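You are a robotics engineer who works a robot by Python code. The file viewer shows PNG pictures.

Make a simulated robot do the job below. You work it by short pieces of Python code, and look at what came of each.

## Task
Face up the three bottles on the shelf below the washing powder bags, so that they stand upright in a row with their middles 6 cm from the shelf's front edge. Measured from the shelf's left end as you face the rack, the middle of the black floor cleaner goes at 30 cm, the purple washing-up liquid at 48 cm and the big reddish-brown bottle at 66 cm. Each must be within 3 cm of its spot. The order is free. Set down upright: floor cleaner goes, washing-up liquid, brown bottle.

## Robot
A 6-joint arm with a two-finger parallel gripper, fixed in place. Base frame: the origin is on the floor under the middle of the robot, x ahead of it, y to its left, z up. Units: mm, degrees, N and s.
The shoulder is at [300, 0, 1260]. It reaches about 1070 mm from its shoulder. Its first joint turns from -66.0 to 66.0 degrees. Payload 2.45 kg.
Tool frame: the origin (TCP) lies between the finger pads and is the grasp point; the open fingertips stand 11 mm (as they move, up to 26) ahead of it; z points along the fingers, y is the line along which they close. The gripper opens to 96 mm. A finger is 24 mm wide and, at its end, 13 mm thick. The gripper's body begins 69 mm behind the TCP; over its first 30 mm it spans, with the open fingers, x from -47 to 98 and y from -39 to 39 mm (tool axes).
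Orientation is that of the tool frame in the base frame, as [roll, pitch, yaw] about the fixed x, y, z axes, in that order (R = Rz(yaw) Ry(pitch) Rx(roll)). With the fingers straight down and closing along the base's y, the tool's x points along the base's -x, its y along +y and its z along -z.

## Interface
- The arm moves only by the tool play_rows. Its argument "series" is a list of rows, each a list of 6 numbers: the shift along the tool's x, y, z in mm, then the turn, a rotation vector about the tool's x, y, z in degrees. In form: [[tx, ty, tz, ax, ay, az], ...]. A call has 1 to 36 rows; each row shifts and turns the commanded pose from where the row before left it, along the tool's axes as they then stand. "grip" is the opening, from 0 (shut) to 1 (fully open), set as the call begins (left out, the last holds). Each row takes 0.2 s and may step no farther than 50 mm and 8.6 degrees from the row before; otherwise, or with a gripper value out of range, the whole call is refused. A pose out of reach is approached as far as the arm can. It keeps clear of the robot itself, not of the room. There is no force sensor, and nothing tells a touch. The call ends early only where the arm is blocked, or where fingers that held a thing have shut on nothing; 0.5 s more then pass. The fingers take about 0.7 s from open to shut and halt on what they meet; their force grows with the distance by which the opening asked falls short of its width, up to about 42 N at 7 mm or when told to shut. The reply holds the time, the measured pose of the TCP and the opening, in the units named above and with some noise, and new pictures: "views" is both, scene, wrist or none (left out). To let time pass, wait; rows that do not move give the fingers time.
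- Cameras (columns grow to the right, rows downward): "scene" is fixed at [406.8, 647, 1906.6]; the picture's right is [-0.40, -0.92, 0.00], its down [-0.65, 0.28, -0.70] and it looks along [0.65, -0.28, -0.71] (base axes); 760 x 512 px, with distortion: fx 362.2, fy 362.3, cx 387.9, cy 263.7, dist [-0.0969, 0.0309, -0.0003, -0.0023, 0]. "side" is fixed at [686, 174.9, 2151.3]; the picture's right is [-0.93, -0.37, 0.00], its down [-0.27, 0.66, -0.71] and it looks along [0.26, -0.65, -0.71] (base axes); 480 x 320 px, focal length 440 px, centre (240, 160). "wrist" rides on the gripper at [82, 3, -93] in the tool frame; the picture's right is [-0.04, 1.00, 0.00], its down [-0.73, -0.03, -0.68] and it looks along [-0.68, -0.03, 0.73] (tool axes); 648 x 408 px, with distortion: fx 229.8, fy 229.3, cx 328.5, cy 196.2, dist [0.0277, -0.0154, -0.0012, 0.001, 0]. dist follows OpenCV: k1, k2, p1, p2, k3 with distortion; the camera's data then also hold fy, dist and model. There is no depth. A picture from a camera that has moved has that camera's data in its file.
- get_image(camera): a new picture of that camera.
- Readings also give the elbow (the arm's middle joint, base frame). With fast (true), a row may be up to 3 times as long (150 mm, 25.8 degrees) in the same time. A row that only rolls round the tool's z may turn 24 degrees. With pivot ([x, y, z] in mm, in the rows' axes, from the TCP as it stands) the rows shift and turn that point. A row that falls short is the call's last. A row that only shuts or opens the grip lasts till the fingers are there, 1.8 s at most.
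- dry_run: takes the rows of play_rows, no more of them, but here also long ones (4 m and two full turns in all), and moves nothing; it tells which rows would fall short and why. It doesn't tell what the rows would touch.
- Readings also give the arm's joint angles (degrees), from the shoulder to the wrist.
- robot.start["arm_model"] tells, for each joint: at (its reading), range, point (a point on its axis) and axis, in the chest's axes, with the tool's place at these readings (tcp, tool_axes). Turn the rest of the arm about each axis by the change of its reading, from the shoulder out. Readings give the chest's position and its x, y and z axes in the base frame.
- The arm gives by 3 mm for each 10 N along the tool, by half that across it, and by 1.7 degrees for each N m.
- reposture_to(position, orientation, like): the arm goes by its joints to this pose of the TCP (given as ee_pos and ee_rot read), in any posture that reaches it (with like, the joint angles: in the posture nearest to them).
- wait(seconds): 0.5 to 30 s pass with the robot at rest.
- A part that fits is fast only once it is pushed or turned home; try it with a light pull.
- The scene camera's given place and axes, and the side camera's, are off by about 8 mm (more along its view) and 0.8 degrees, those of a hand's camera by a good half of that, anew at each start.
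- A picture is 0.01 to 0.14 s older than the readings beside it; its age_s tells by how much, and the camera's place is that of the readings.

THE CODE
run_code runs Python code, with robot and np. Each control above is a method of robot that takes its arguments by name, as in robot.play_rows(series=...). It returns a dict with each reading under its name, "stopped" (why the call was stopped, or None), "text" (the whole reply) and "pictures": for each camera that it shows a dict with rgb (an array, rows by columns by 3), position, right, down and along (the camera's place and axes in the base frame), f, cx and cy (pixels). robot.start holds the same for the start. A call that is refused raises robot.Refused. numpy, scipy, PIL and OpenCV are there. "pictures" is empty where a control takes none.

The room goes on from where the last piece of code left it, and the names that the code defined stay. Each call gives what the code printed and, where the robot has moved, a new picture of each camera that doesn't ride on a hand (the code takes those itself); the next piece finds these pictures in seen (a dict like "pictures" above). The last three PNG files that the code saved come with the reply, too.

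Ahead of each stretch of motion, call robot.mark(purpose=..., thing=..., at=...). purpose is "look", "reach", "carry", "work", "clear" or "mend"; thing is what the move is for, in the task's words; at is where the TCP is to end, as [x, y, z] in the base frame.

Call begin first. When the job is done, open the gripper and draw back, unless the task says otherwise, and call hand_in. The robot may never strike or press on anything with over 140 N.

Request:
begin()

```text
The code runs in /workdir/runs/start0.
time_s: 0.0
ee_pos: [1023.5, 7.7, 883.2]
ee_rot: [-180.0, -0.1, -179.9]
opening: 96.0
joint angles: [-0.5, 45.6, 0.0, 69.5, 0.0, -115.0, 0.5]
elbow: [648.1, 7.0, 978.9]
chest position: [302.7, -0.9, 1259.7]
chest axes: [[1.0, 0.0, -0.0021], [0.0, 1.0, -0.0001], [0.0021, 0.0001, 1.0]]
at 0 s; pictures: scene, side
```

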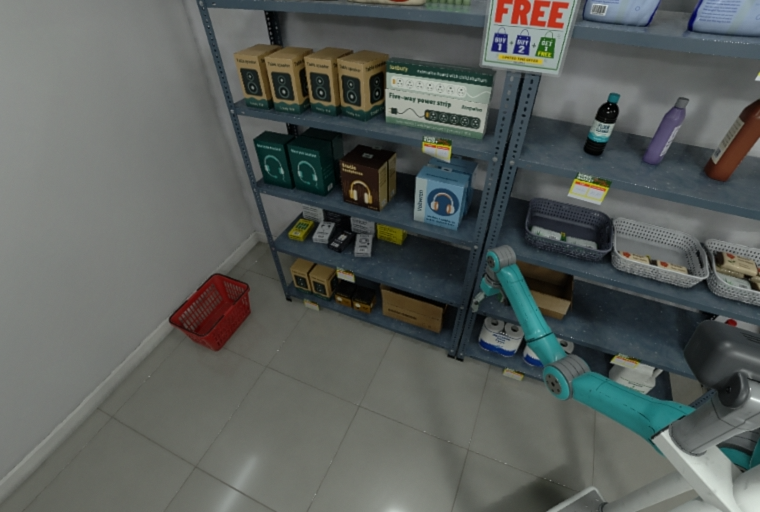

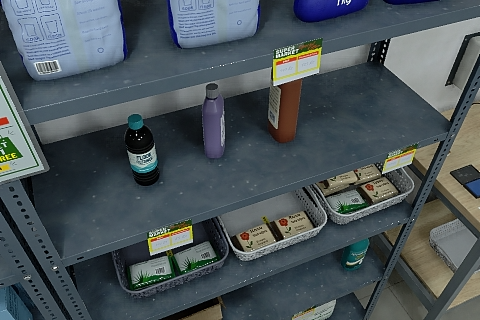

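```python
import cv2, json
from PIL import Image
s=robot.start
print({k:v for k,v in s.items() if k not in('pictures',)})
for k,p in s['pictures'].items():
    print(k,{a:b for a,b in p.items() if a!='rgb'})
P0=s['pictures']
w=robot.get_image(camera='wrist')
print(w['text'])
W0=w['pictures']['wrist']
print({a:b for a,b in W0.items() if a!='rgb'})
Image.fromarray(P0['scene']['rgb']).resize((1520,1024),Image.LANCZOS).save('scene.png')
Image.fromarray(P0['side']['rgb']).resize((1440,960),Image.LANCZOS).save('side.png')
Image.fromarray(W0['rgb']).resize((1296,816),Image.LANCZOS).save('wrist.png')
```

```text
{'stopped': None, 'text': 'time_s: 0.0\nee_pos: [1023.5, 7.7, 883.2]\nee_rot: [-180.0, -0.1, -179.9]\nopening: 96.0\njoint angles: [-0.5, 45.6, 0.0, 69.5, 0.0, -115.0, 0.5]\nelbow: [648.1, 7.0, 978.9]\nchest position: [302.7, -0.9, 1259.7]\nchest axes: [[1.0, 0.0, -0.0021], [0.0, 1.0, -0.0001], [0.0021, 0.0001, 1.0]]', 'time_s': 0.0, 'ee_pos': [1023.5, 7.7, 883.2], 'ee_rot': [-180.0, -0.1, -179.9], 'opening': 96.0, 'joint angles': [-0.5, 45.6, 0.0, 69.5, 0.0, -115.0, 0.5], 'elbow': [648.1, 7.0, 978.9], 'chest position': [302.7, -0.9, 1259.7], 'chest axes': [[1.0, 0.0, -0.0021], [0.0, 1.0, -0.0001], [0.0021, 0.0001, 1.0]], 'arm_model': {'at': [-0.52, 45.57, 0.0, 69.47, 0.0, -114.98, 0.52], 'range': [[-64.0, 64.0], [-84.0, 124.0], [0.0, 0.0], [2.0, 147.0], [-164.0, 164.0], [-115.0, 115.0], [-172.0, 172.0]], 'point': [[-2.8, -0.2, 101.0], [-2.6, -0.1, 1.0], [93.0, 0.7, -92.3], [344.7, 3.1, -280.6], [476.5, 4.3, -264.0], [719.4, 6.5, -149.9], [719.6, 6.5, -219.9]], 'axis': [[0.0021, 0.0001, -1.0], [0.0092, -1.0, -0.0001], [0.0, 0.0, 0.0], [0.0092, -1.0, -0.0001], [0.905, 0.0082, 0.4253], [0.0091, -1.0, 0.0], [0.0032, 0.0001, -1.0]], 'slides': [False, False, False, False, False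, False, False], 'tcp': [720.1, 6.5, -371.5], 'tool_axes': [[-1.0, 0.0, -0.0032], [0.0, 1.0, 0.0001], [0.0032, 0.0001, -1.0]]}}
scene {'position': array([ 406.8,  647. , 1906.6]), 'right': array([-0.3967, -0.918 ,  0.    ]), 'down': array([-0.6528,  0.2821, -0.7031]), 'along': array([ 0.6454, -0.2789, -0.7111]), 'f': 362.2, 'cx': 387.9, 'cy': 263.7, 'fy': 362.3, 'dist': array([-0.0969,  0.0309, -0.0003, -0.0023,  0.    ]), 'model': 'radial', 'age_s': 0.092}
wrist {'position': array([941.5,  11.7, 975.7]), 'right': array([ 4.040e-02,  9.992e-01, -3.000e-04]), 'down': array([ 0.7337, -0.0294,  0.6788]), 'along': array([ 0.6782, -0.0276, -0.7343]), 'f': 229.8, 'cx': 328.5, 'cy': 196.2, 'fy': 229.3, 'dist': array([ 0.0277, -0.0154, -0.0012,  0.001 ,  0.    ]), 'model': 'radial', 'age_s': 0.05}
side {'position': array([ 686. ,  174.9, 2151.3]), 'right': array([-0.9272, -0.3745,  0.    ]), 'down': array([-0.2651,  0.6564, -0.7063]), 'along': array([ 0.2645, -0.6549, -0.7079]), 'f': 439.6, 'cx': 240.0, 'cy': 160.0, 'age_s': 0.092}
taken
{'position': array([941.5,  11.7, 975.7]), 'right': array([ 4.040e-02,  9.992e-01, -3.000e-04]), 'down': array([ 0.7337, -0.0294,  0.6788]), 'along': array([ 0.6782, -0.0276, -0.7343]), 'f': 229.8, 'cx': 328.5, 'cy': 196.2, 'fy': 229.3, 'dist': array([ 0.0277, -0.0154, -0.0012,  0.001 ,  0.    ]), 'model': 'radial', 'age_s': 0.05}
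at 0 s; pictures: scene.png, side.png, wrist.png
```

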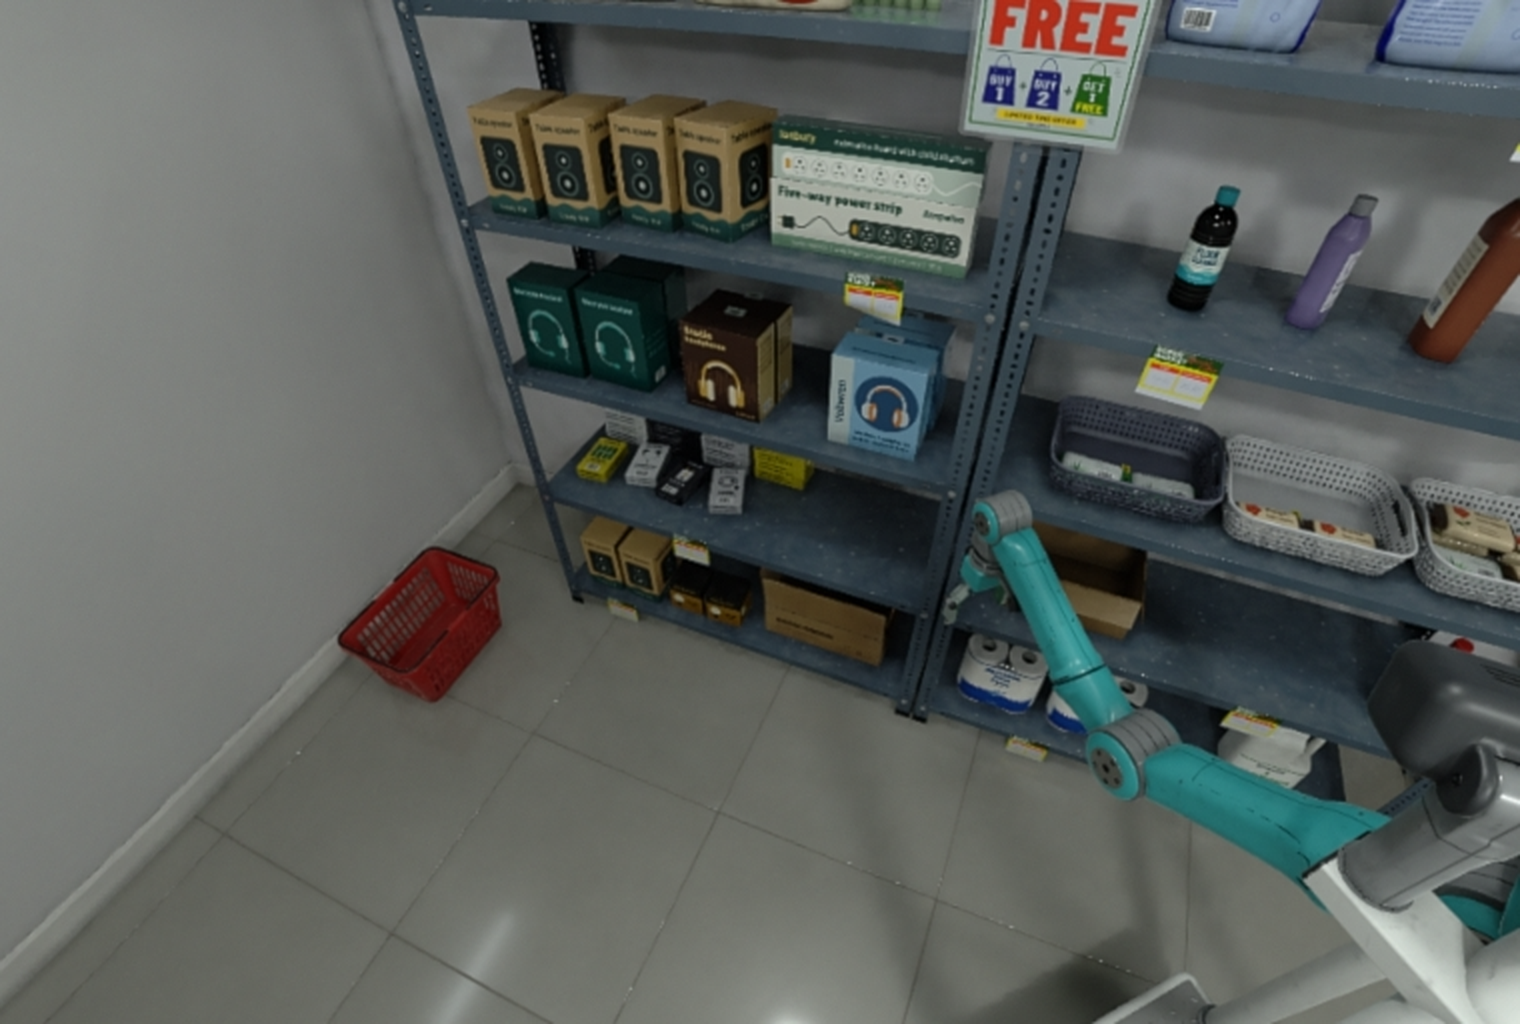

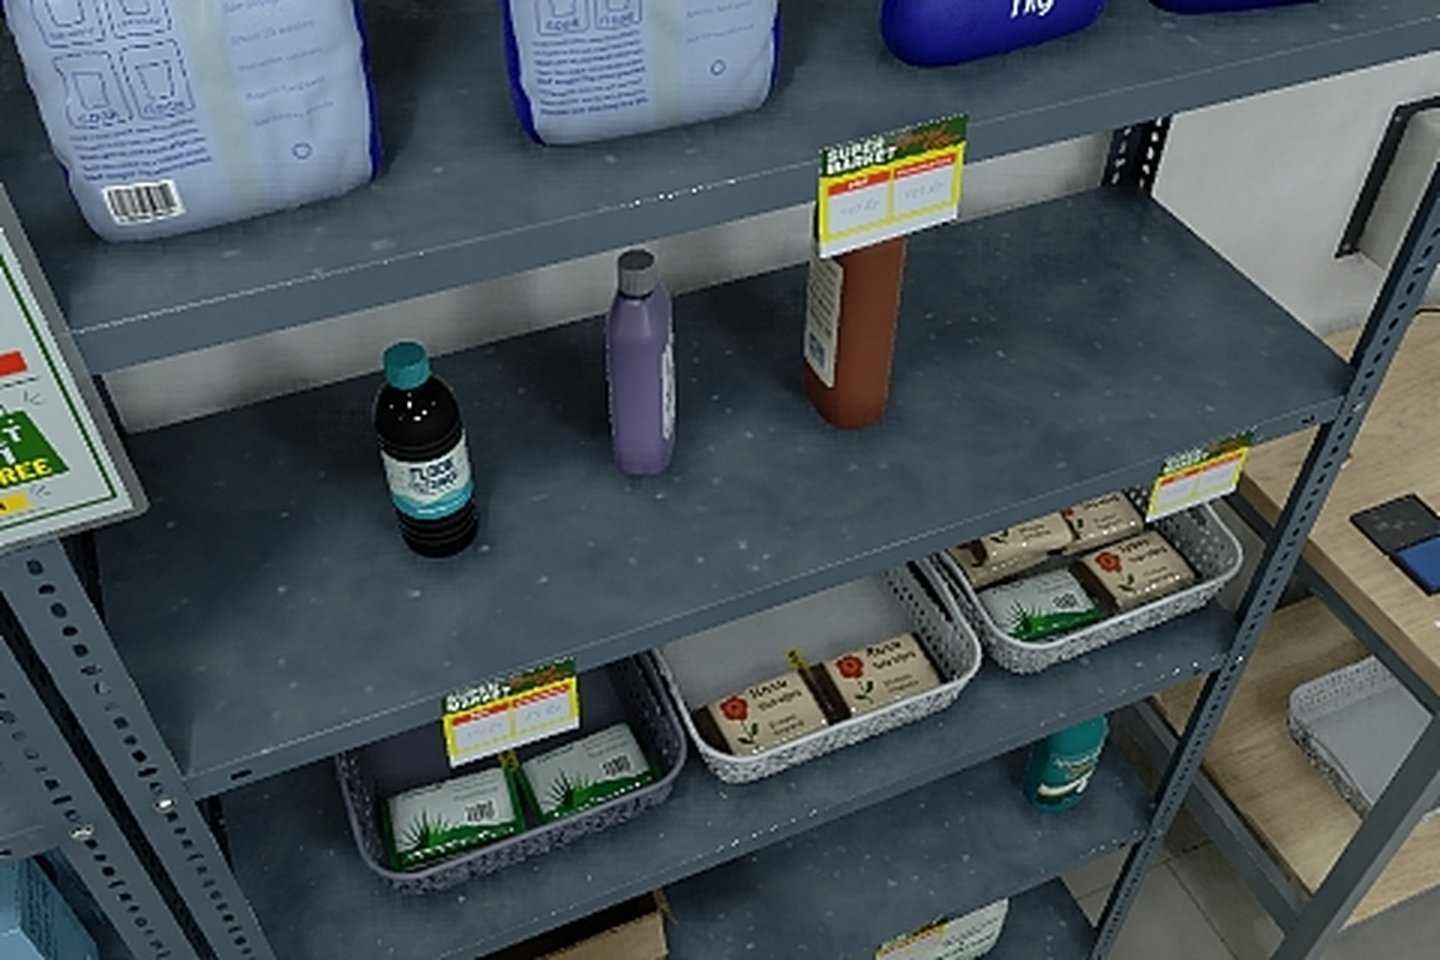

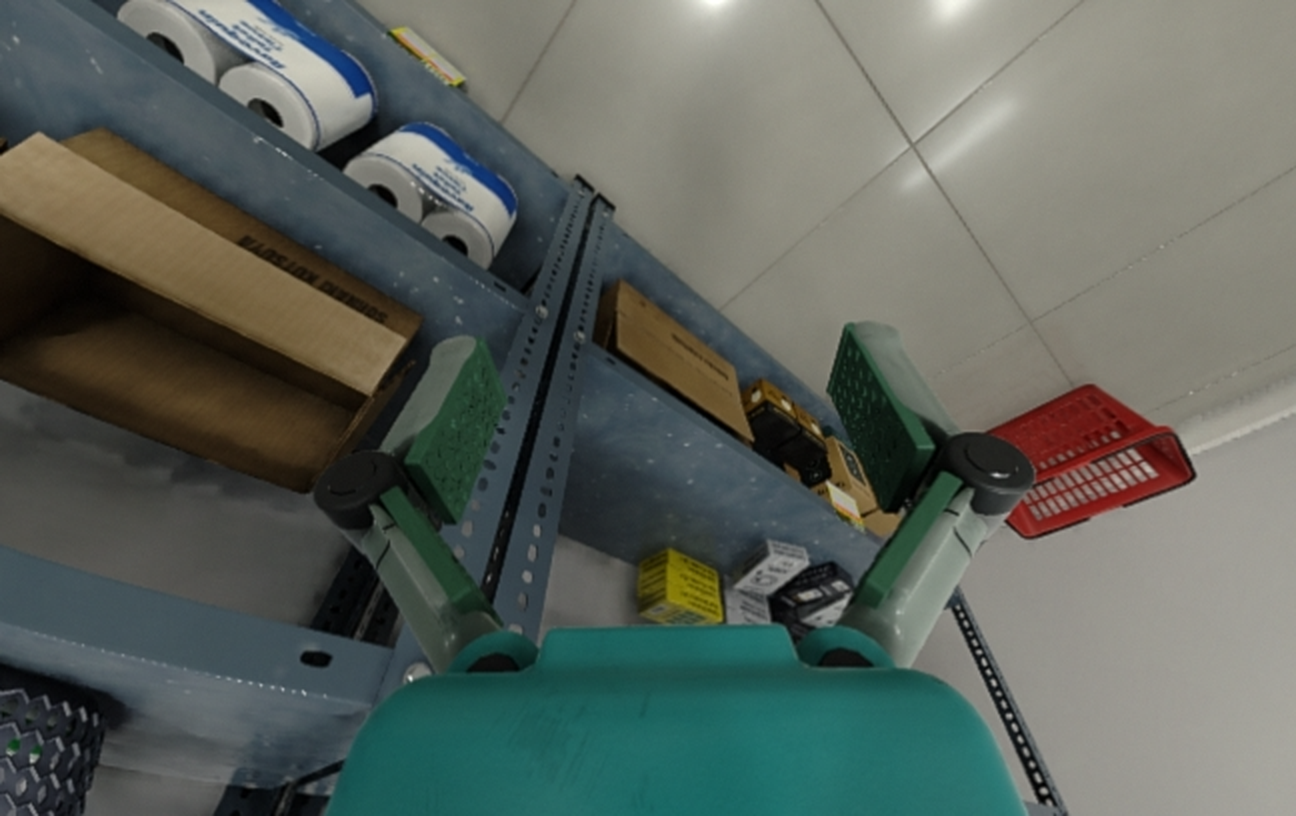

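```python
from scipy.spatial.transform import Rotation as Rot
from scipy.optimize import least_squares
from PIL import ImageDraw
np.set_printoptions(precision=2,suppress=True,linewidth=150)
def Kd(p):
    return np.array([[p['f'],0,p['cx']],[0,p.get('fy',p['f']),p['cy']],[0,0,1.]]), np.array(p.get('dist',np.zeros(5)),float)
def Rc(p):
    M=np.array([p['right'],p['down'],p['along']],float)
    u,_,vt=np.linalg.svd(M); return u@vt
def ray(p,uv):
    K,d=Kd(p)
    x=cv2.undistortPointsIter(np.array([[uv]],float),K,d,None,None,(3,100,1e-9))[0,0]
    r=Rc(p).T@np.array([x[0],x[1],1]); return np.array(p['position'],float), r/np.linalg.norm(r)
def proj(p,X):
    K,d=Kd(p); X=np.atleast_2d(np.array(X,float))
    Y=(X-p['position'])@Rc(p).T
    return cv2.projectPoints(Y,np.zeros(3),np.zeros(3),K,d)[0][:,0]
def tri(obs):
    A=np.zeros((3,3));b=np.zeros(3)
    for p,uv in obs:
        o,r=ray(p,uv);M=np.eye(3)-np.outer(r,r);A+=M;b+=M@o
    X=np.linalg.solve(A,b)
    return X,[ (proj(p,X)[0]-uv).round(1) for p,uv in obs]
def onz(p,uv,z):
    o,r=ray(p,uv);return o+r*(z-o[2])/r[2]
def crop(p,box,sc,name,pts=None,gain=1.0,step=10,lines=None):
    im=Image.fromarray(np.clip(255*(p['rgb']/255.)**(1/gain),0,255).astype(np.uint8)).crop(box)
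    im=im.resize((im.width*sc,im.height*sc),Image.BICUBIC);d=ImageDraw.Draw(im)
    f=lambda u,v:((u-box[0]+.5)*sc,(v-box[1]+.5)*sc)
    for u in range(-(-box[0]//step)*step,box[2],step):
        x,_=f(u,0);d.line([x,0,x,8],fill='yellow');d.text((x+2,8),str(u),fill='yellow')
        for v in range(-(-box[1]//step)*step,box[3],step):
            x,y=f(u,v);d.ellipse([x-1,y-1,x+1,y+1],fill='yellow')
    for v in range(-(-box[1]//step)*step,box[3],step):
        _,y=f(0,v);d.line([0,y,8,y],fill='yellow');d.text((10,y-5),str(v),fill='yellow')
    if pts is not None:
        for u,v in pts:
            x,y=f(u,v);d.ellipse([x-2,y-2,x+2,y+2],outline='red')
    if lines is not None:
        for L in lines:
            d.line([f(u,v) for u,v in L],fill='red')
    im.save(name)
SC,SD=P0['scene'],P0['side']
crop(SC,(480,0,760,230),5,'a.png',gain=1.4)
crop(SD,(0,60,240,320),5,'b.png',gain=1.4)
crop(SD,(240,20,480,240),5,'c.png',gain=1.4)
```

```text
at 0 s; pictures: a.png, b.png, c.png
```

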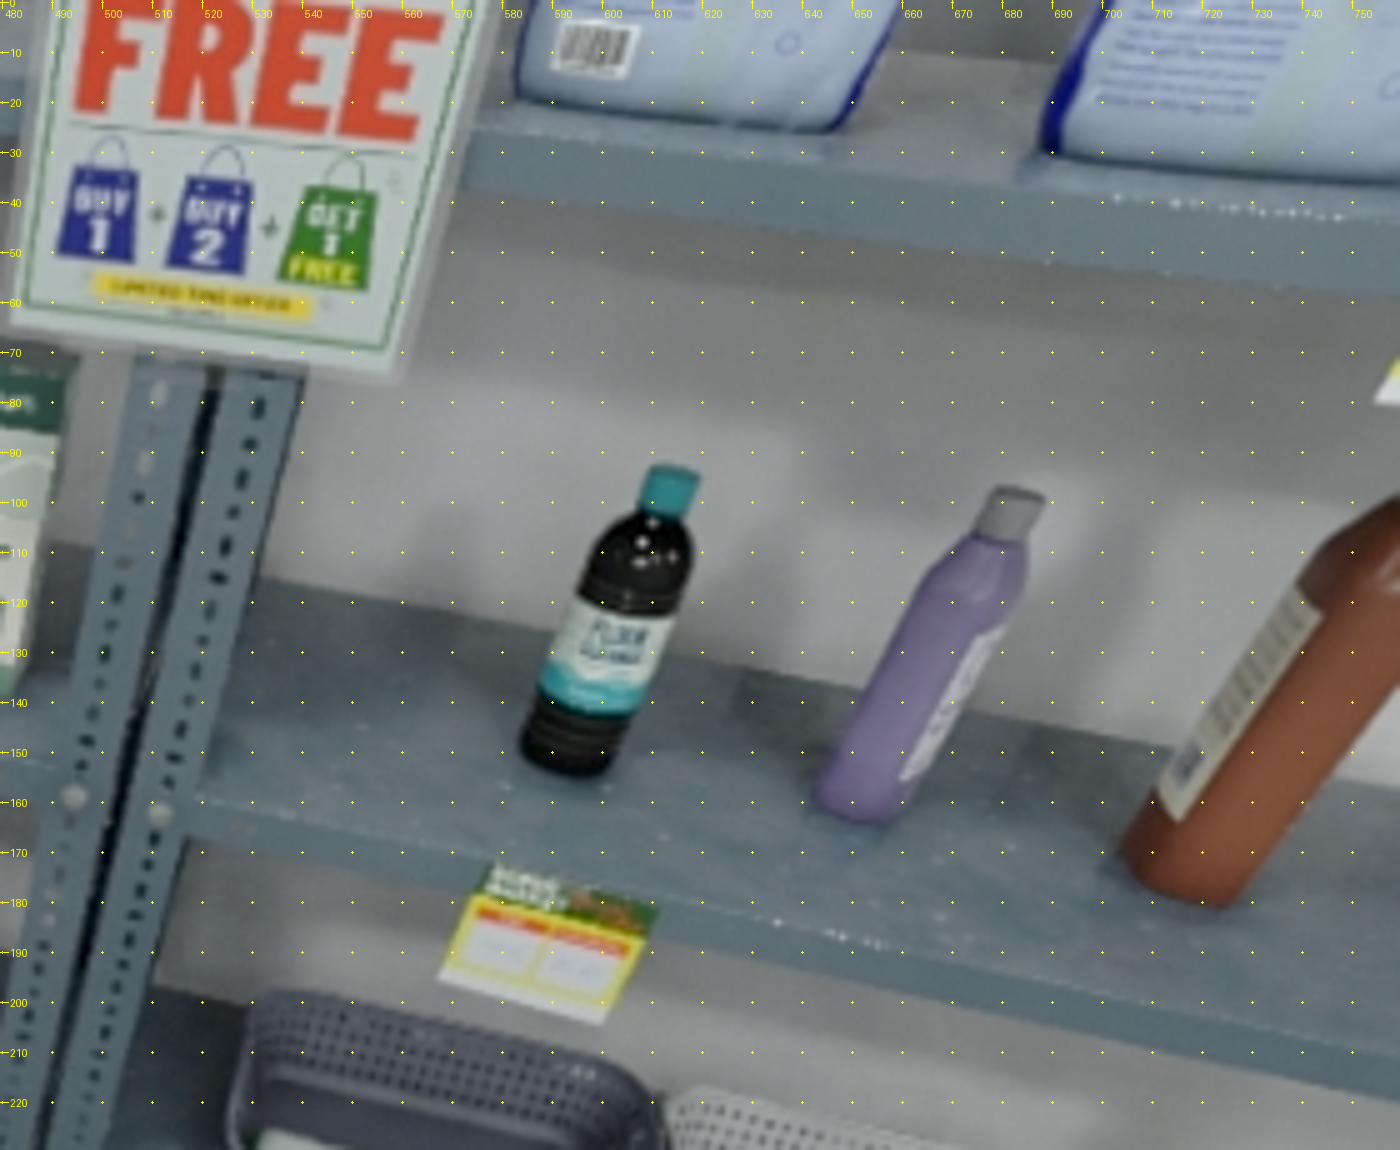

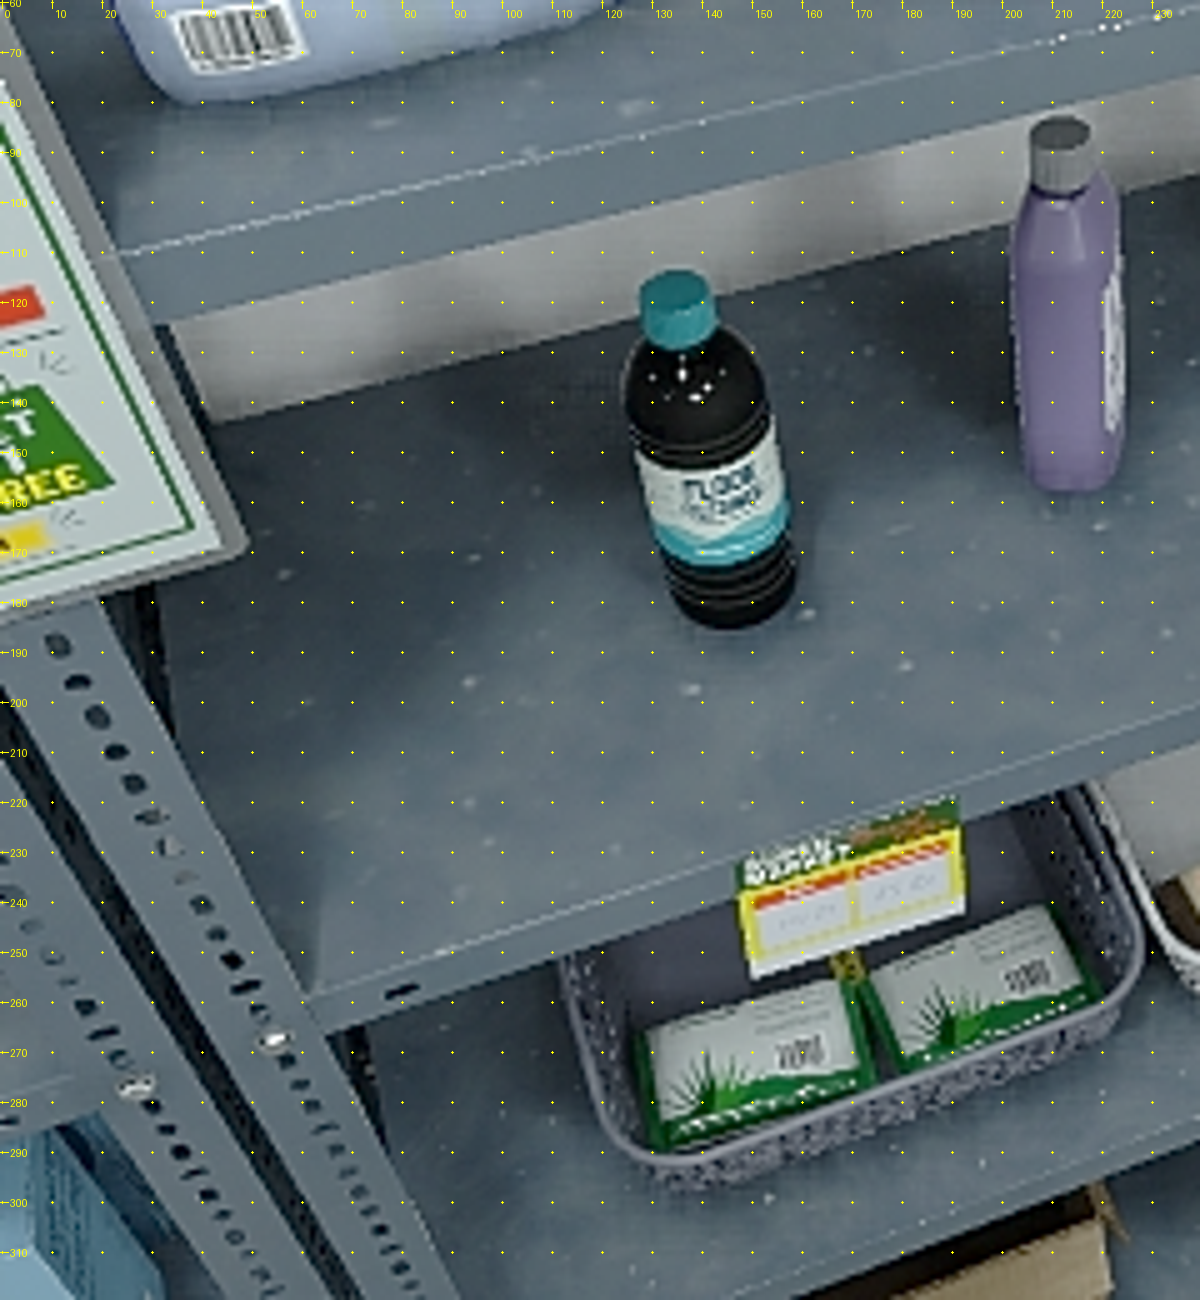

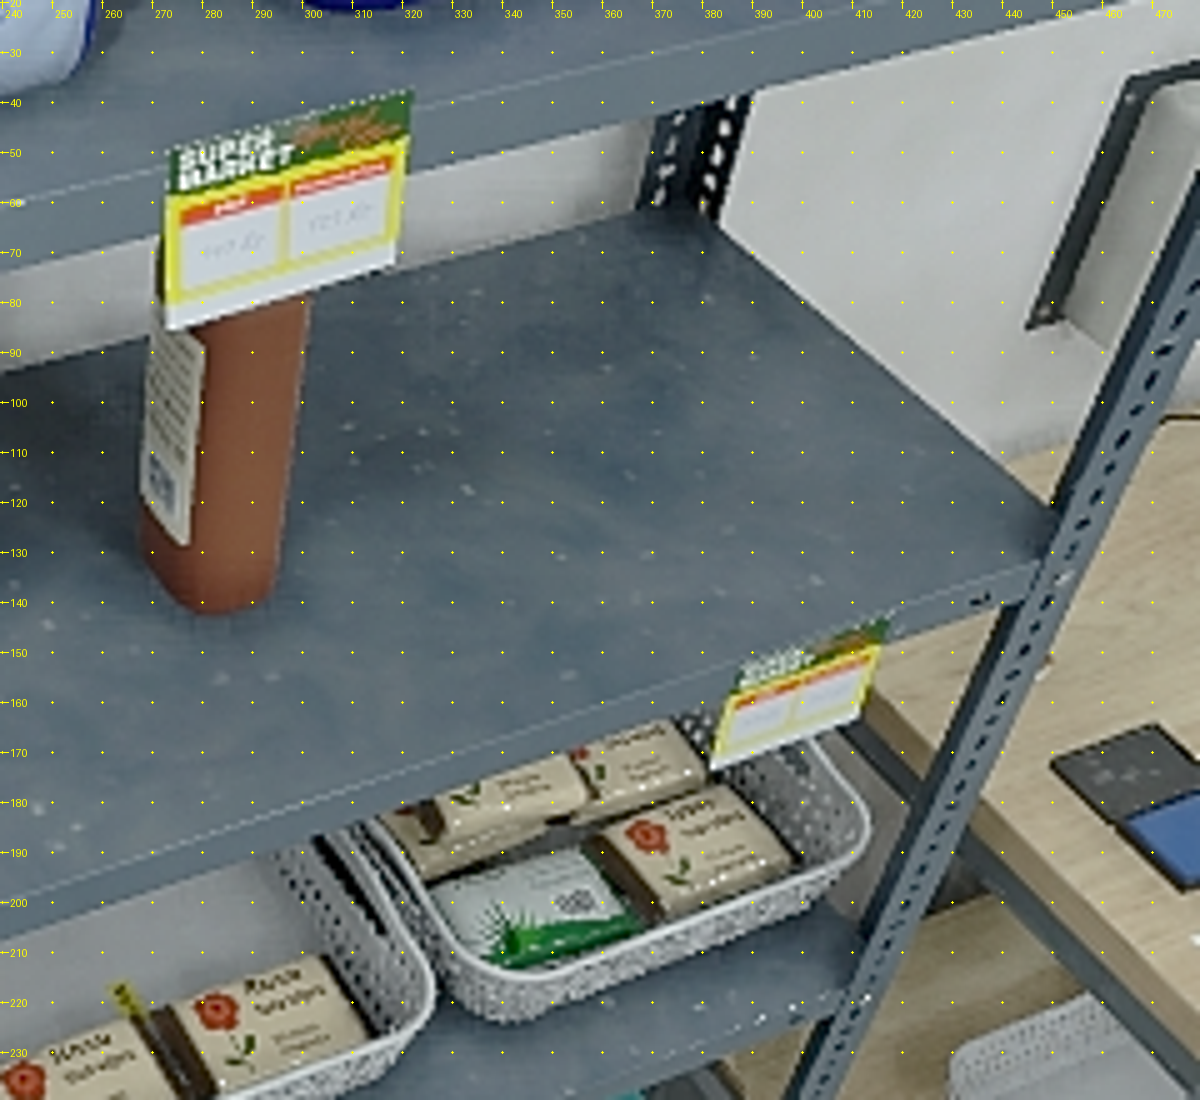

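```python
M={'boltR':((511.4,162.3),(54.5,267.7)),'boltL':((494.5,159),(27,276.5)),
'tagBL':((567.3,195.3),(149.6,255.3)),'tagBR':((600.2,204.2),(192.3,241.8)),'tagTR':((611.3,180.8),(191,218.5)),'tagTL':((577,172),(146.5,231.5)),
'capK':((613.8,94),(134.5,117)),'capP':((683.3,98.3),(211.5,86.2)),
'signBR':((556.2,69.5),(37.8,164.7)),'tag2BL':((754.5,79.7),(272.7,85.7)),
'barBL':((589.8,13.5),(39,75)),'barBR':((605,15.2),(61.3,70.8)),'o':((637,8),(100.5,49.8)),
'lblB':((715.3,163.7),(277,128.7))}
for k,(a,b) in M.items():
    print(k,*tri([(SC,a),(SD,b)]))
```

```text
boltR [1242.52 -154.48 1302.8 ] [array([-3.3, -2. ]), array([ 6.4, -0.2])]
boltL [1283.78 -115.05 1302.03] [array([-3.2, -2.1]), array([ 6.6, -0.2])]
tagBL [1099.69 -301.36 1223.8 ] [array([-4.4, -2.2]), array([ 6.7, -0.4])]
tagBR [1022.82 -380.51 1216.61] [array([-4.8, -2.1]), array([ 6.6, -0.4])]
tagTR [1024.38 -386.79 1304.52] [array([-4.4, -1.8]), array([ 6. , -0.4])]
tagTL [1101.39 -310.03 1310.13] [array([-3.9, -1.9]), array([ 6. , -0.3])]
capK [1182.84 -455.91 1515.95] [array([-4.2, -1.8]), array([6.3, 0.1])]
capP [1063.05 -619.22 1525.71] [array([-5.9, -1.4]), array([ 6.9, -0.4])]
signBR [1194.23 -189.12 1609.78] [array([-3.6, -2.3]), array([7.5, 0.4])]
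tag2BL [ 880.68 -520.71 1642.43] [array([-8.5, -0.4]), array([ 7.8, -1.1])]
barBL [1205.68 -267.23 1739.66] [array([-3.6, -2.2]), array([7.5, 1. ])]
barBR [1178.3  -291.   1739.94] [array([-4.2, -2.3]), array([8.1, 1. ])]
o [1133.91 -344.19 1760.16] [array([-4.4, -1.9]), array([7.4, 0.7])]
lblB [ 918.79 -724.35 1353.86] [array([-6.8, -1.4]), array([ 6.8, -0.8])]
at 0 s; pictures: none, as the robot has not moved
```

```python
crop(SC,(380,190,620,410),6,'a.png',gain=1.6)
crop(W0,(150,0,450,220),5,'b.png',gain=1.5)
crop(SC,(60,230,500,512),3,'c.png',gain=1.3,step=20)
```

```text
at 0 s; pictures: a.png, b.png, c.png
```

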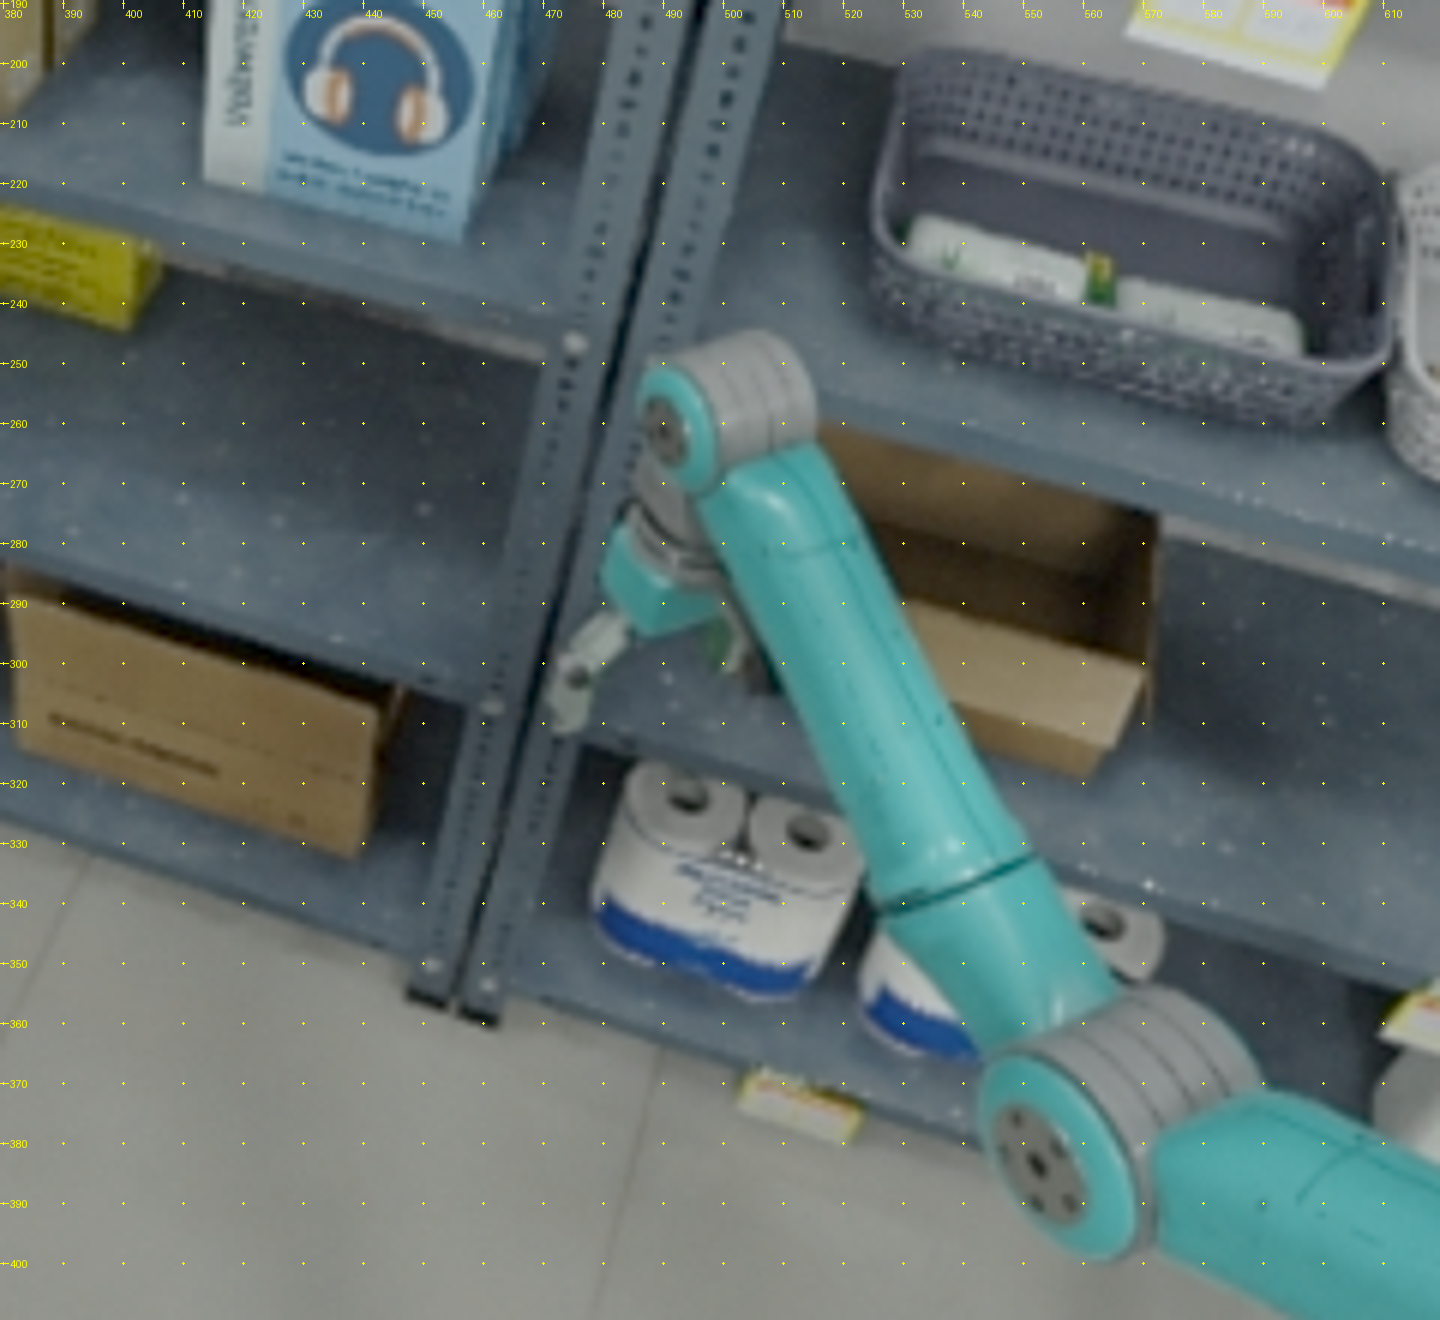

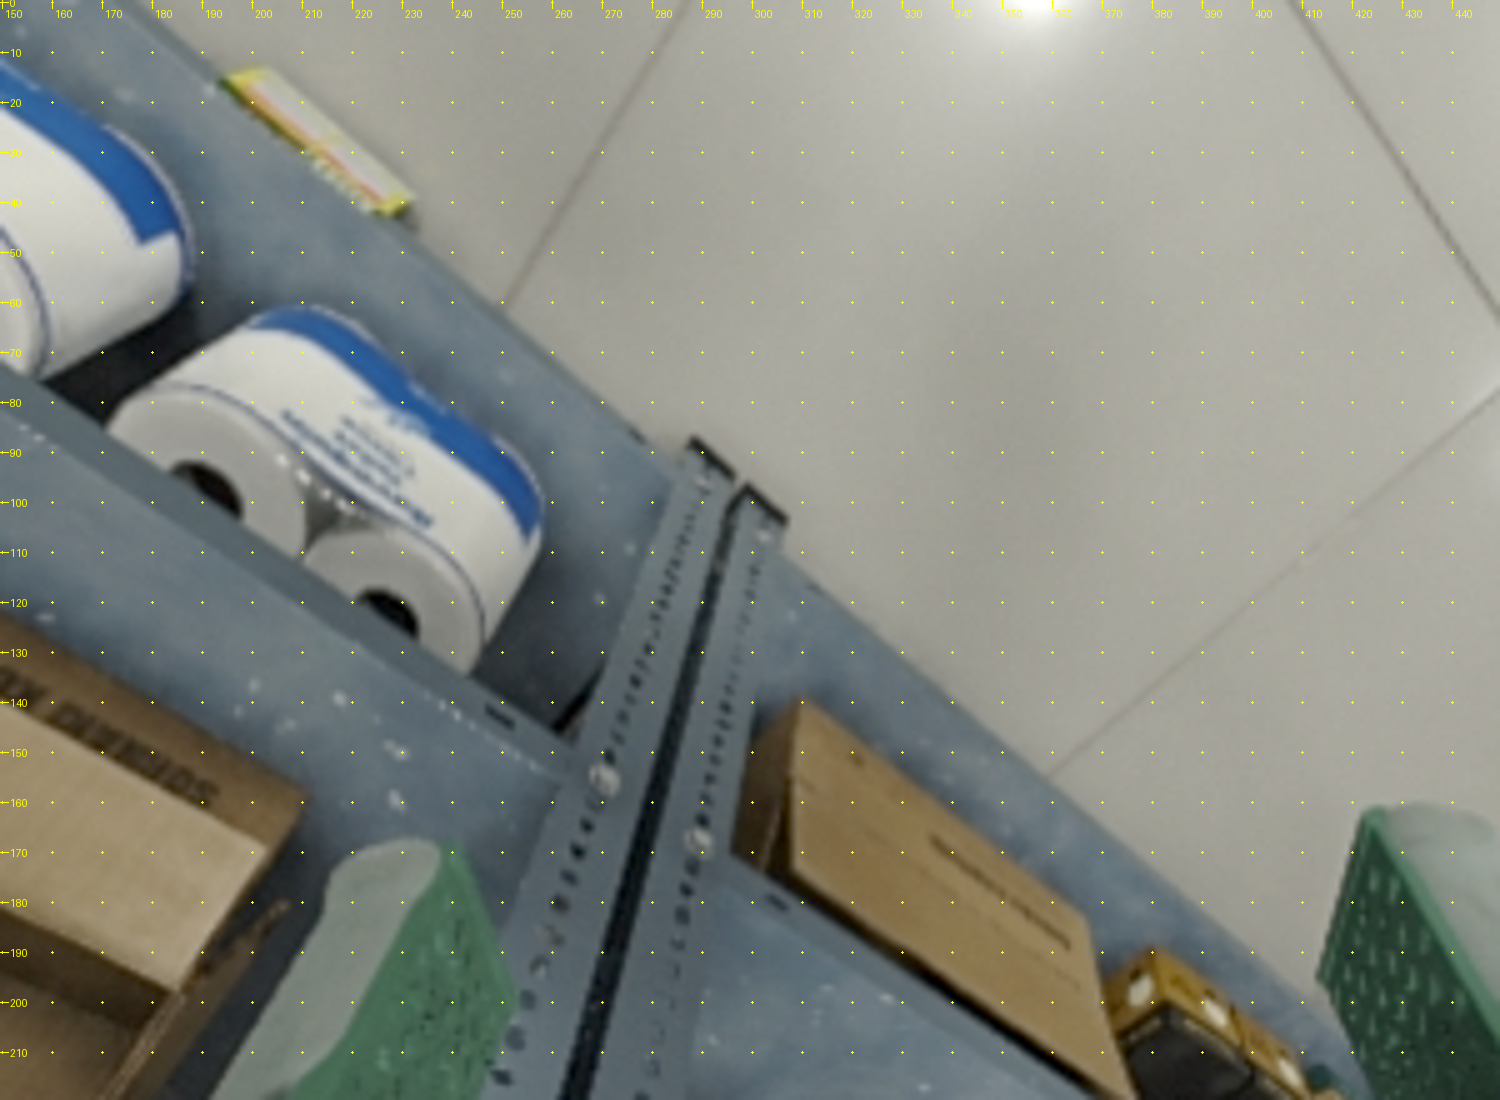

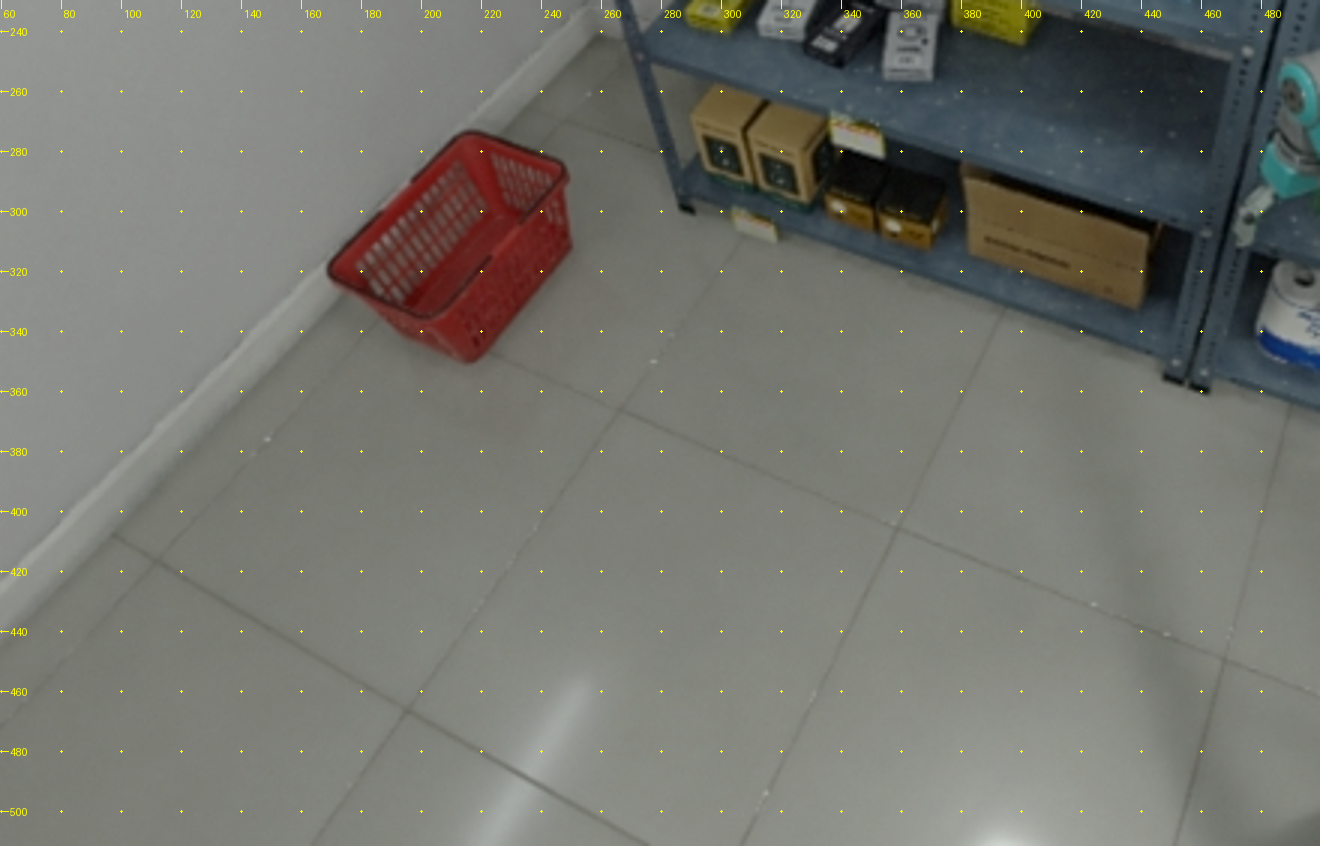

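```python
# bundle adjustment in rack frame (u to the right, v into the shelf, z up); u=0 at the right rack's left bolts, v=0 shelf front face
OBS=[]  # (picture, camkind, (ue,ve,ze), uv, sigma)
INIT={}
def pt(name,u=None,v=None,z=None):
    return (u if u is not None else name+'_u', v if v is not None else name+'_v', z if z is not None else name+'_z')
def add(P,*obs,sig=0.7):
    for p,uv in obs: OBS.append((p,P,np.array(uv,float),sig))
_n=[0]
def addline(p,uvs,u=None,v=None,z=None,sig=0.7):
    for uv in uvs:
        _n[0]+=1; add(pt('l%d'%_n[0],u,v,z),(p,uv),sig=sig)
SC['kind']='scene';SD['kind']='side';W0['kind']='wrist'
def corr(p,V):
    k=p['kind'];q=dict(p)
    R=Rc(p);d=np.array([V[k+str(i)] for i in range(6)])
    q['position']=np.array(p['position'])+R.T@d[:3]
    R2=Rot.from_rotvec(np.radians(d[3:])).as_matrix()@R
    if 'id' in p and p['id']+'e0' in V:
        e=np.array([V[p['id']+'e%d'%i] for i in range(6)])
        q['position']=q['position']+e[:3];R2=Rot.from_rotvec(np.radians(e[3:])).as_matrix()@R2
    q['right'],q['down'],q['along']=R2
    return q
def axes(V):
    a=np.radians(V['th']);ev=np.array([np.cos(a),np.sin(a),0]);eu=np.array([np.sin(a),-np.cos(a),0])
    return np.array([V['ox'],V['oy'],0]),np.array([eu,ev,[0,0,1]])
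def toB(q,V_=None):
    O,A=axes(V_ or V);return O+np.array(q,float)@A
def toR(X,V_=None):
    O,A=axes(V_ or V);return (np.array(X,float)-O)@A.T
def ev_(e,V):
    if isinstance(e,str): return V[e]
    if isinstance(e,dict): return sum(c*(V[k] if k!='1' else 1) for k,c in e.items())
    return e
def fproj(q,X):
    Y=np.array([q['right'],q['down'],q['along']])@(X-q['position']);x,y=Y[0]/Y[2],Y[1]/Y[2]
    k1,k2,p1,p2,k3=q.get('dist',(0,0,0,0,0));r=x*x+y*y;s=1+k1*r+k2*r*r
    return np.array([q['f']*(x*s+2*p1*x*y+p2*(r+2*x*x))+q['cx'],q.get('fy',q['f'])*(y*s+p1*(r+2*y*y)+2*p2*x*y)+q['cy']])
V={'ox':1242.,'oy':-154.,'th':-43.}
for k in('scene','side','wrist'):
    for i in range(6):V[k+str(i)]=0.
PRI={}
for k,s in(('scene',1),('side',1),('wrist',.55)):
    for i,sg in enumerate([6,6,10,.6,.6,.6]):PRI[k+str(i)]=(0,sg*s)
EXTRA=[]
def solve(show=1.5):
    global V,COV,NAMES
    groups={}
    for p,P,uv,sig in OBS: groups.setdefault(repr(P),(P,[]))[1].append((corr(p,V),uv))
    for P,ob in sorted(groups.values(),key=lambda g:-len(g[1])):
        miss=[i for i,e in enumerate(P) if isinstance(e,str) and e not in V]
        if not miss: continue
        if len(ob)>1: X=toR(tri(ob)[0])
        else:
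            o,r=ray(*ob[0]);r=toR(o+r)-toR(o);o=toR(o)
            kn=[i for i in range(3) if i not in miss]
            t=sum((ev_(P[i],V)-o[i])*r[i] for i in kn)/sum(r[i]**2 for i in kn);X=o+t*r
        for i in miss: V[P[i]]=X[i]
    names=list(V)
    def f(x):
        W=dict(zip(names,x));cache={};res=[];O,A=axes(W)
        for p,P,uv,sig in OBS:
            if id(p) not in cache: cache[id(p)]=corr(p,W)
            res.extend((fproj(cache[id(p)],O+np.array([ev_(e,W) for e in P])@A)-uv)/sig)
        for g in EXTRA: res.extend(g(W))
        res.extend((W[k]-m)/s for k,(m,s) in PRI.items())
        return np.array(res)
    r=least_squares(f,[V[n] for n in names],x_scale='jac',loss='soft_l1',f_scale=2.5)
    V=dict(zip(names,r.x));NAMES=names;COV=np.linalg.pinv(r.jac.T@r.jac,rcond=1e-14)
    print('cost',r.cost,len(r.fun),len(names))
    for i,(p,P,uv,sig) in enumerate(OBS):
        e=r.fun[2*i:2*i+2]*sig
        if np.hypot(*e)>show: print('res',p.get('id',p['kind']),P,uv,e)
def sd(n): i=NAMES.index(n);return np.sqrt(COV[i,i])
def rep(*ns):
    print('; '.join('%s %.1f±%.1f'%(n,V[n],sd(n)) for n in ns))
V.update(vb=-5.,zs=1320.,zt=1730.,uL=-57.,vback=400.,tu=0.,tv=-500.,T=600.)
PRI['vb']=(-5,2)
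add(pt('b3R',0,'vb','zb3'),(SC,M['boltR'][0]),(SD,M['boltR'][1]))
add(pt('b3L','uL','vb','zb3'),(SC,M['boltL'][0]),(SD,M['boltL'][1]))
add(pt('b3RR','uRR','vb','zb3'),(SD,(452.3,135.3)))
add(pt('b2RR','uRR','vb','zb2'),(SD,(412.3,219.3)))
add(pt('b2L','uL','vb','zb2'),(SC,(475.2,246.5)))
add(pt('b2R',0,'vb','zb2'),(W0,(208.5,337.5)),sig=2)
add(pt('b1L','uL','vb','zb1'),(SC,(461.5,307.2)),(W0,(289.5,168)))
add(pt('b1R',0,'vb','zb1'),(W0,(270.5,155.8)))
add(pt('b0L','uL','vb','zb0'),(SC,(451.5,350.2)),(W0,(302.5,106)))
add(pt('b0R',0,'vb','zb0'),(SC,(460.8,353.5)),(W0,(290,95.3)))
for k in['capK','capP','signBR','tag2BL','barBL','barBR','o','lblB']: add(pt(k),(SC,M[k][0]),(SD,M[k][1]))
for k in['tagBL','tagBR']: add(pt(k,v='vtagB',z='ztagB'),(SC,M[k][0]),(SD,M[k][1]))
for k in['tagTL','tagTR']: add(pt(k,v='vtagT',z='ztagT'),(SC,M[k][0]),(SD,M[k][1]),sig=1)
add(pt('roll1'),(SC,(494,322.2)),(W0,(226.5,123.5)),sig=1)
add(pt('roll2'),(SC,(513.7,328.2)),(W0,(190.5,99)),sig=1)
add(pt('boxc'),(SC,(439.3,332.3)),(W0,(310.5,138.5)))
add(pt('boxd'),(SC,(382.5,314)),(W0,(366.5,182.5)))
add(pt('flap'),(SC,(565,313.7)),(W0,(19,65.5)),sig=1)
def tile(i,j): return ({'tu':1,'T':i},{'tv':1,'T':j},0)
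add(tile(0,0),(SC,(359,405.5)),(W0,(456.3,72.3)))
add(tile(-1,0),(SC,(266.3,366)),(W0,(515.3,160.5)))
add(tile(1,0),(SC,(467.7,449.3)))
add(tile(-1,-1),(SC,(195.3,466.5)))
add(tile(-2,-1),(SC,(112.7,417)))
V['tu'],V['tv'],_=toR(onz(SC,(359,405.5),0))
addline(SC,[(520,160),(565,169.5),(635,183.8),(648,186.7),(700,197.5),(750,208.3)],v=0,z='zs')
addline(SD,[(70,256.3),(89,250),(130,236.7),(200,213.7),(240,200),(300,180.6),(360,161),(430,138)],v=0,z='zs')
addline(SC,[(590,27.7),(640,32.6),(703,39),(747,43)],v=0,z='zt')
addline(SD,[(26,110),(60,102),(128,86.7),(212,67),(243,60.3),(340,37.7),(400,24)],v=0,z='zt')
addline(SD,[(45,144),(100,130.5),(180,110),(250,91.6),(340,69)],v='vback',z='zs')
addline(SC,[(540,116.7),(630,133.2),(700,146.3)],v='vback',z='zs',sig=1)
solve()
rep(*[k+str(i) for k in('scene','side','wrist') for i in range(6)])
rep('ox','oy','th','zs','zt','zb0','zb1','zb2','zb3','uL','uRR','vback','T')
for k in['capK','capP','lblB','signBR','tag2BL']:rep(*pt(k))
print(proj(corr(SC,V),[[1023.5,7.7+54,872],[1023.5,7.7+45,1109],[648.1,7+60,978.9]]),proj(SC,[[1023.5,7.7+54,872],[1023.5,7.7+45,1109],[648.1,7+60,978.9]]))
```

```text
cost 13.672183483362849 197 114
scene0 0.6±4.6; scene1 -0.0±4.6; scene2 3.7±6.1; scene3 -0.1±0.2; scene4 0.9±0.2; scene5 0.5±0.2; side0 0.6±4.3; side1 1.9±4.5; side2 -6.2±6.0; side3 0.2±0.2; side4 -0.3±0.2; side5 0.2±0.2; wrist0 -0.5±3.0; wrist1 0.5±3.0; wrist2 -0.3±3.9; wrist3 0.2±0.2; wrist4 0.1±0.2; wrist5 -0.2±0.2
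ox 1255.6±5.7; oy -151.3±4.4; th -44.9±0.3; zs 1308.7±4.5; zt 1710.3±4.6; zb0 76.0±10.5; zb1 485.5±6.7; zb2 888.3±3.9; zb3 1293.8±4.3; uL -57.7±1.3; uRR 1123.6±7.1; vback 399.1±4.1; T 602.5±2.3
capK_u 257.2±2.4; capK_v 170.7±6.1; capK_z 1507.3±5.6
capP_u 456.5±4.0; capP_v 196.3±6.5; capP_z 1520.7±5.6
lblB_u 628.5±5.4; lblB_v 159.5±6.5; lblB_z 1355.1±6.2
signBR_u 58.9±1.7; signBR_v -9.3±4.1; signBR_z 1600.8±5.1
tag2BL_u 514.8±4.1; tag2BL_v -7.3±4.2; tag2BL_z 1640.8±5.0
[[474.57 309.44]
 [489.59 261.99]
 [550.5  385.78]] [[468.97 307.99]
 [483.45 260.7 ]
 [544.7  382.79]]
at 0 s; pictures: none, as the robot has not moved
```

```python
crop(SD,(110,70,320,200),7,'a.png',gain=1.6)
crop(SC,(570,80,760,195),8,'b.png',gain=1.6)
def onplane(p,uv,ax,val):
    q=corr(p,V);o,r=ray(q,uv);r=toR(o+r)-toR(o);o=toR(o);return o+r*(val-o[ax])/r[ax]
print('shoulder',toR([300,0,1260]),'tcp',toR(s['ee_pos']))
for n,p,uv in[('upright R edge',SC,(518.5,160)),('upright L edge',SC,(505,160)),('L upright R edge',SC,(501,160)),('upright R edge',SD,(61,259)),('upright L edge',SD,(43,265)),('lip low',SD,(100,106.5)),('lip low',SD,(100,253.5)),('tag2BR',SD,(318.5,72)),('sign',SD,(49,169))]:
    print(n,onplane(p,uv,1,-2))
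for n,p,uv in[('K front',SD,(146,185)),('K front',SC,(592,155)),('P front',SD,(213,158)),('P',SC,(651,164)),('B front',SD,(284,142.5)),('B',SC,(718,180.5)),('B left',SD,(268,130))]:
    print(n,onplane(p,uv,2,V['zs']))
```

```text
Traceback (most recent call last):
  File "code6", line 6, in <module>
    print('shoulder',toR([300,0,1260]),'tcp',toR(s['ee_pos']))
                                                 ~^^^^^^^^^^
TypeError: 'float' object is not subscriptable
at 0 s; pictures: a.png, b.png
```

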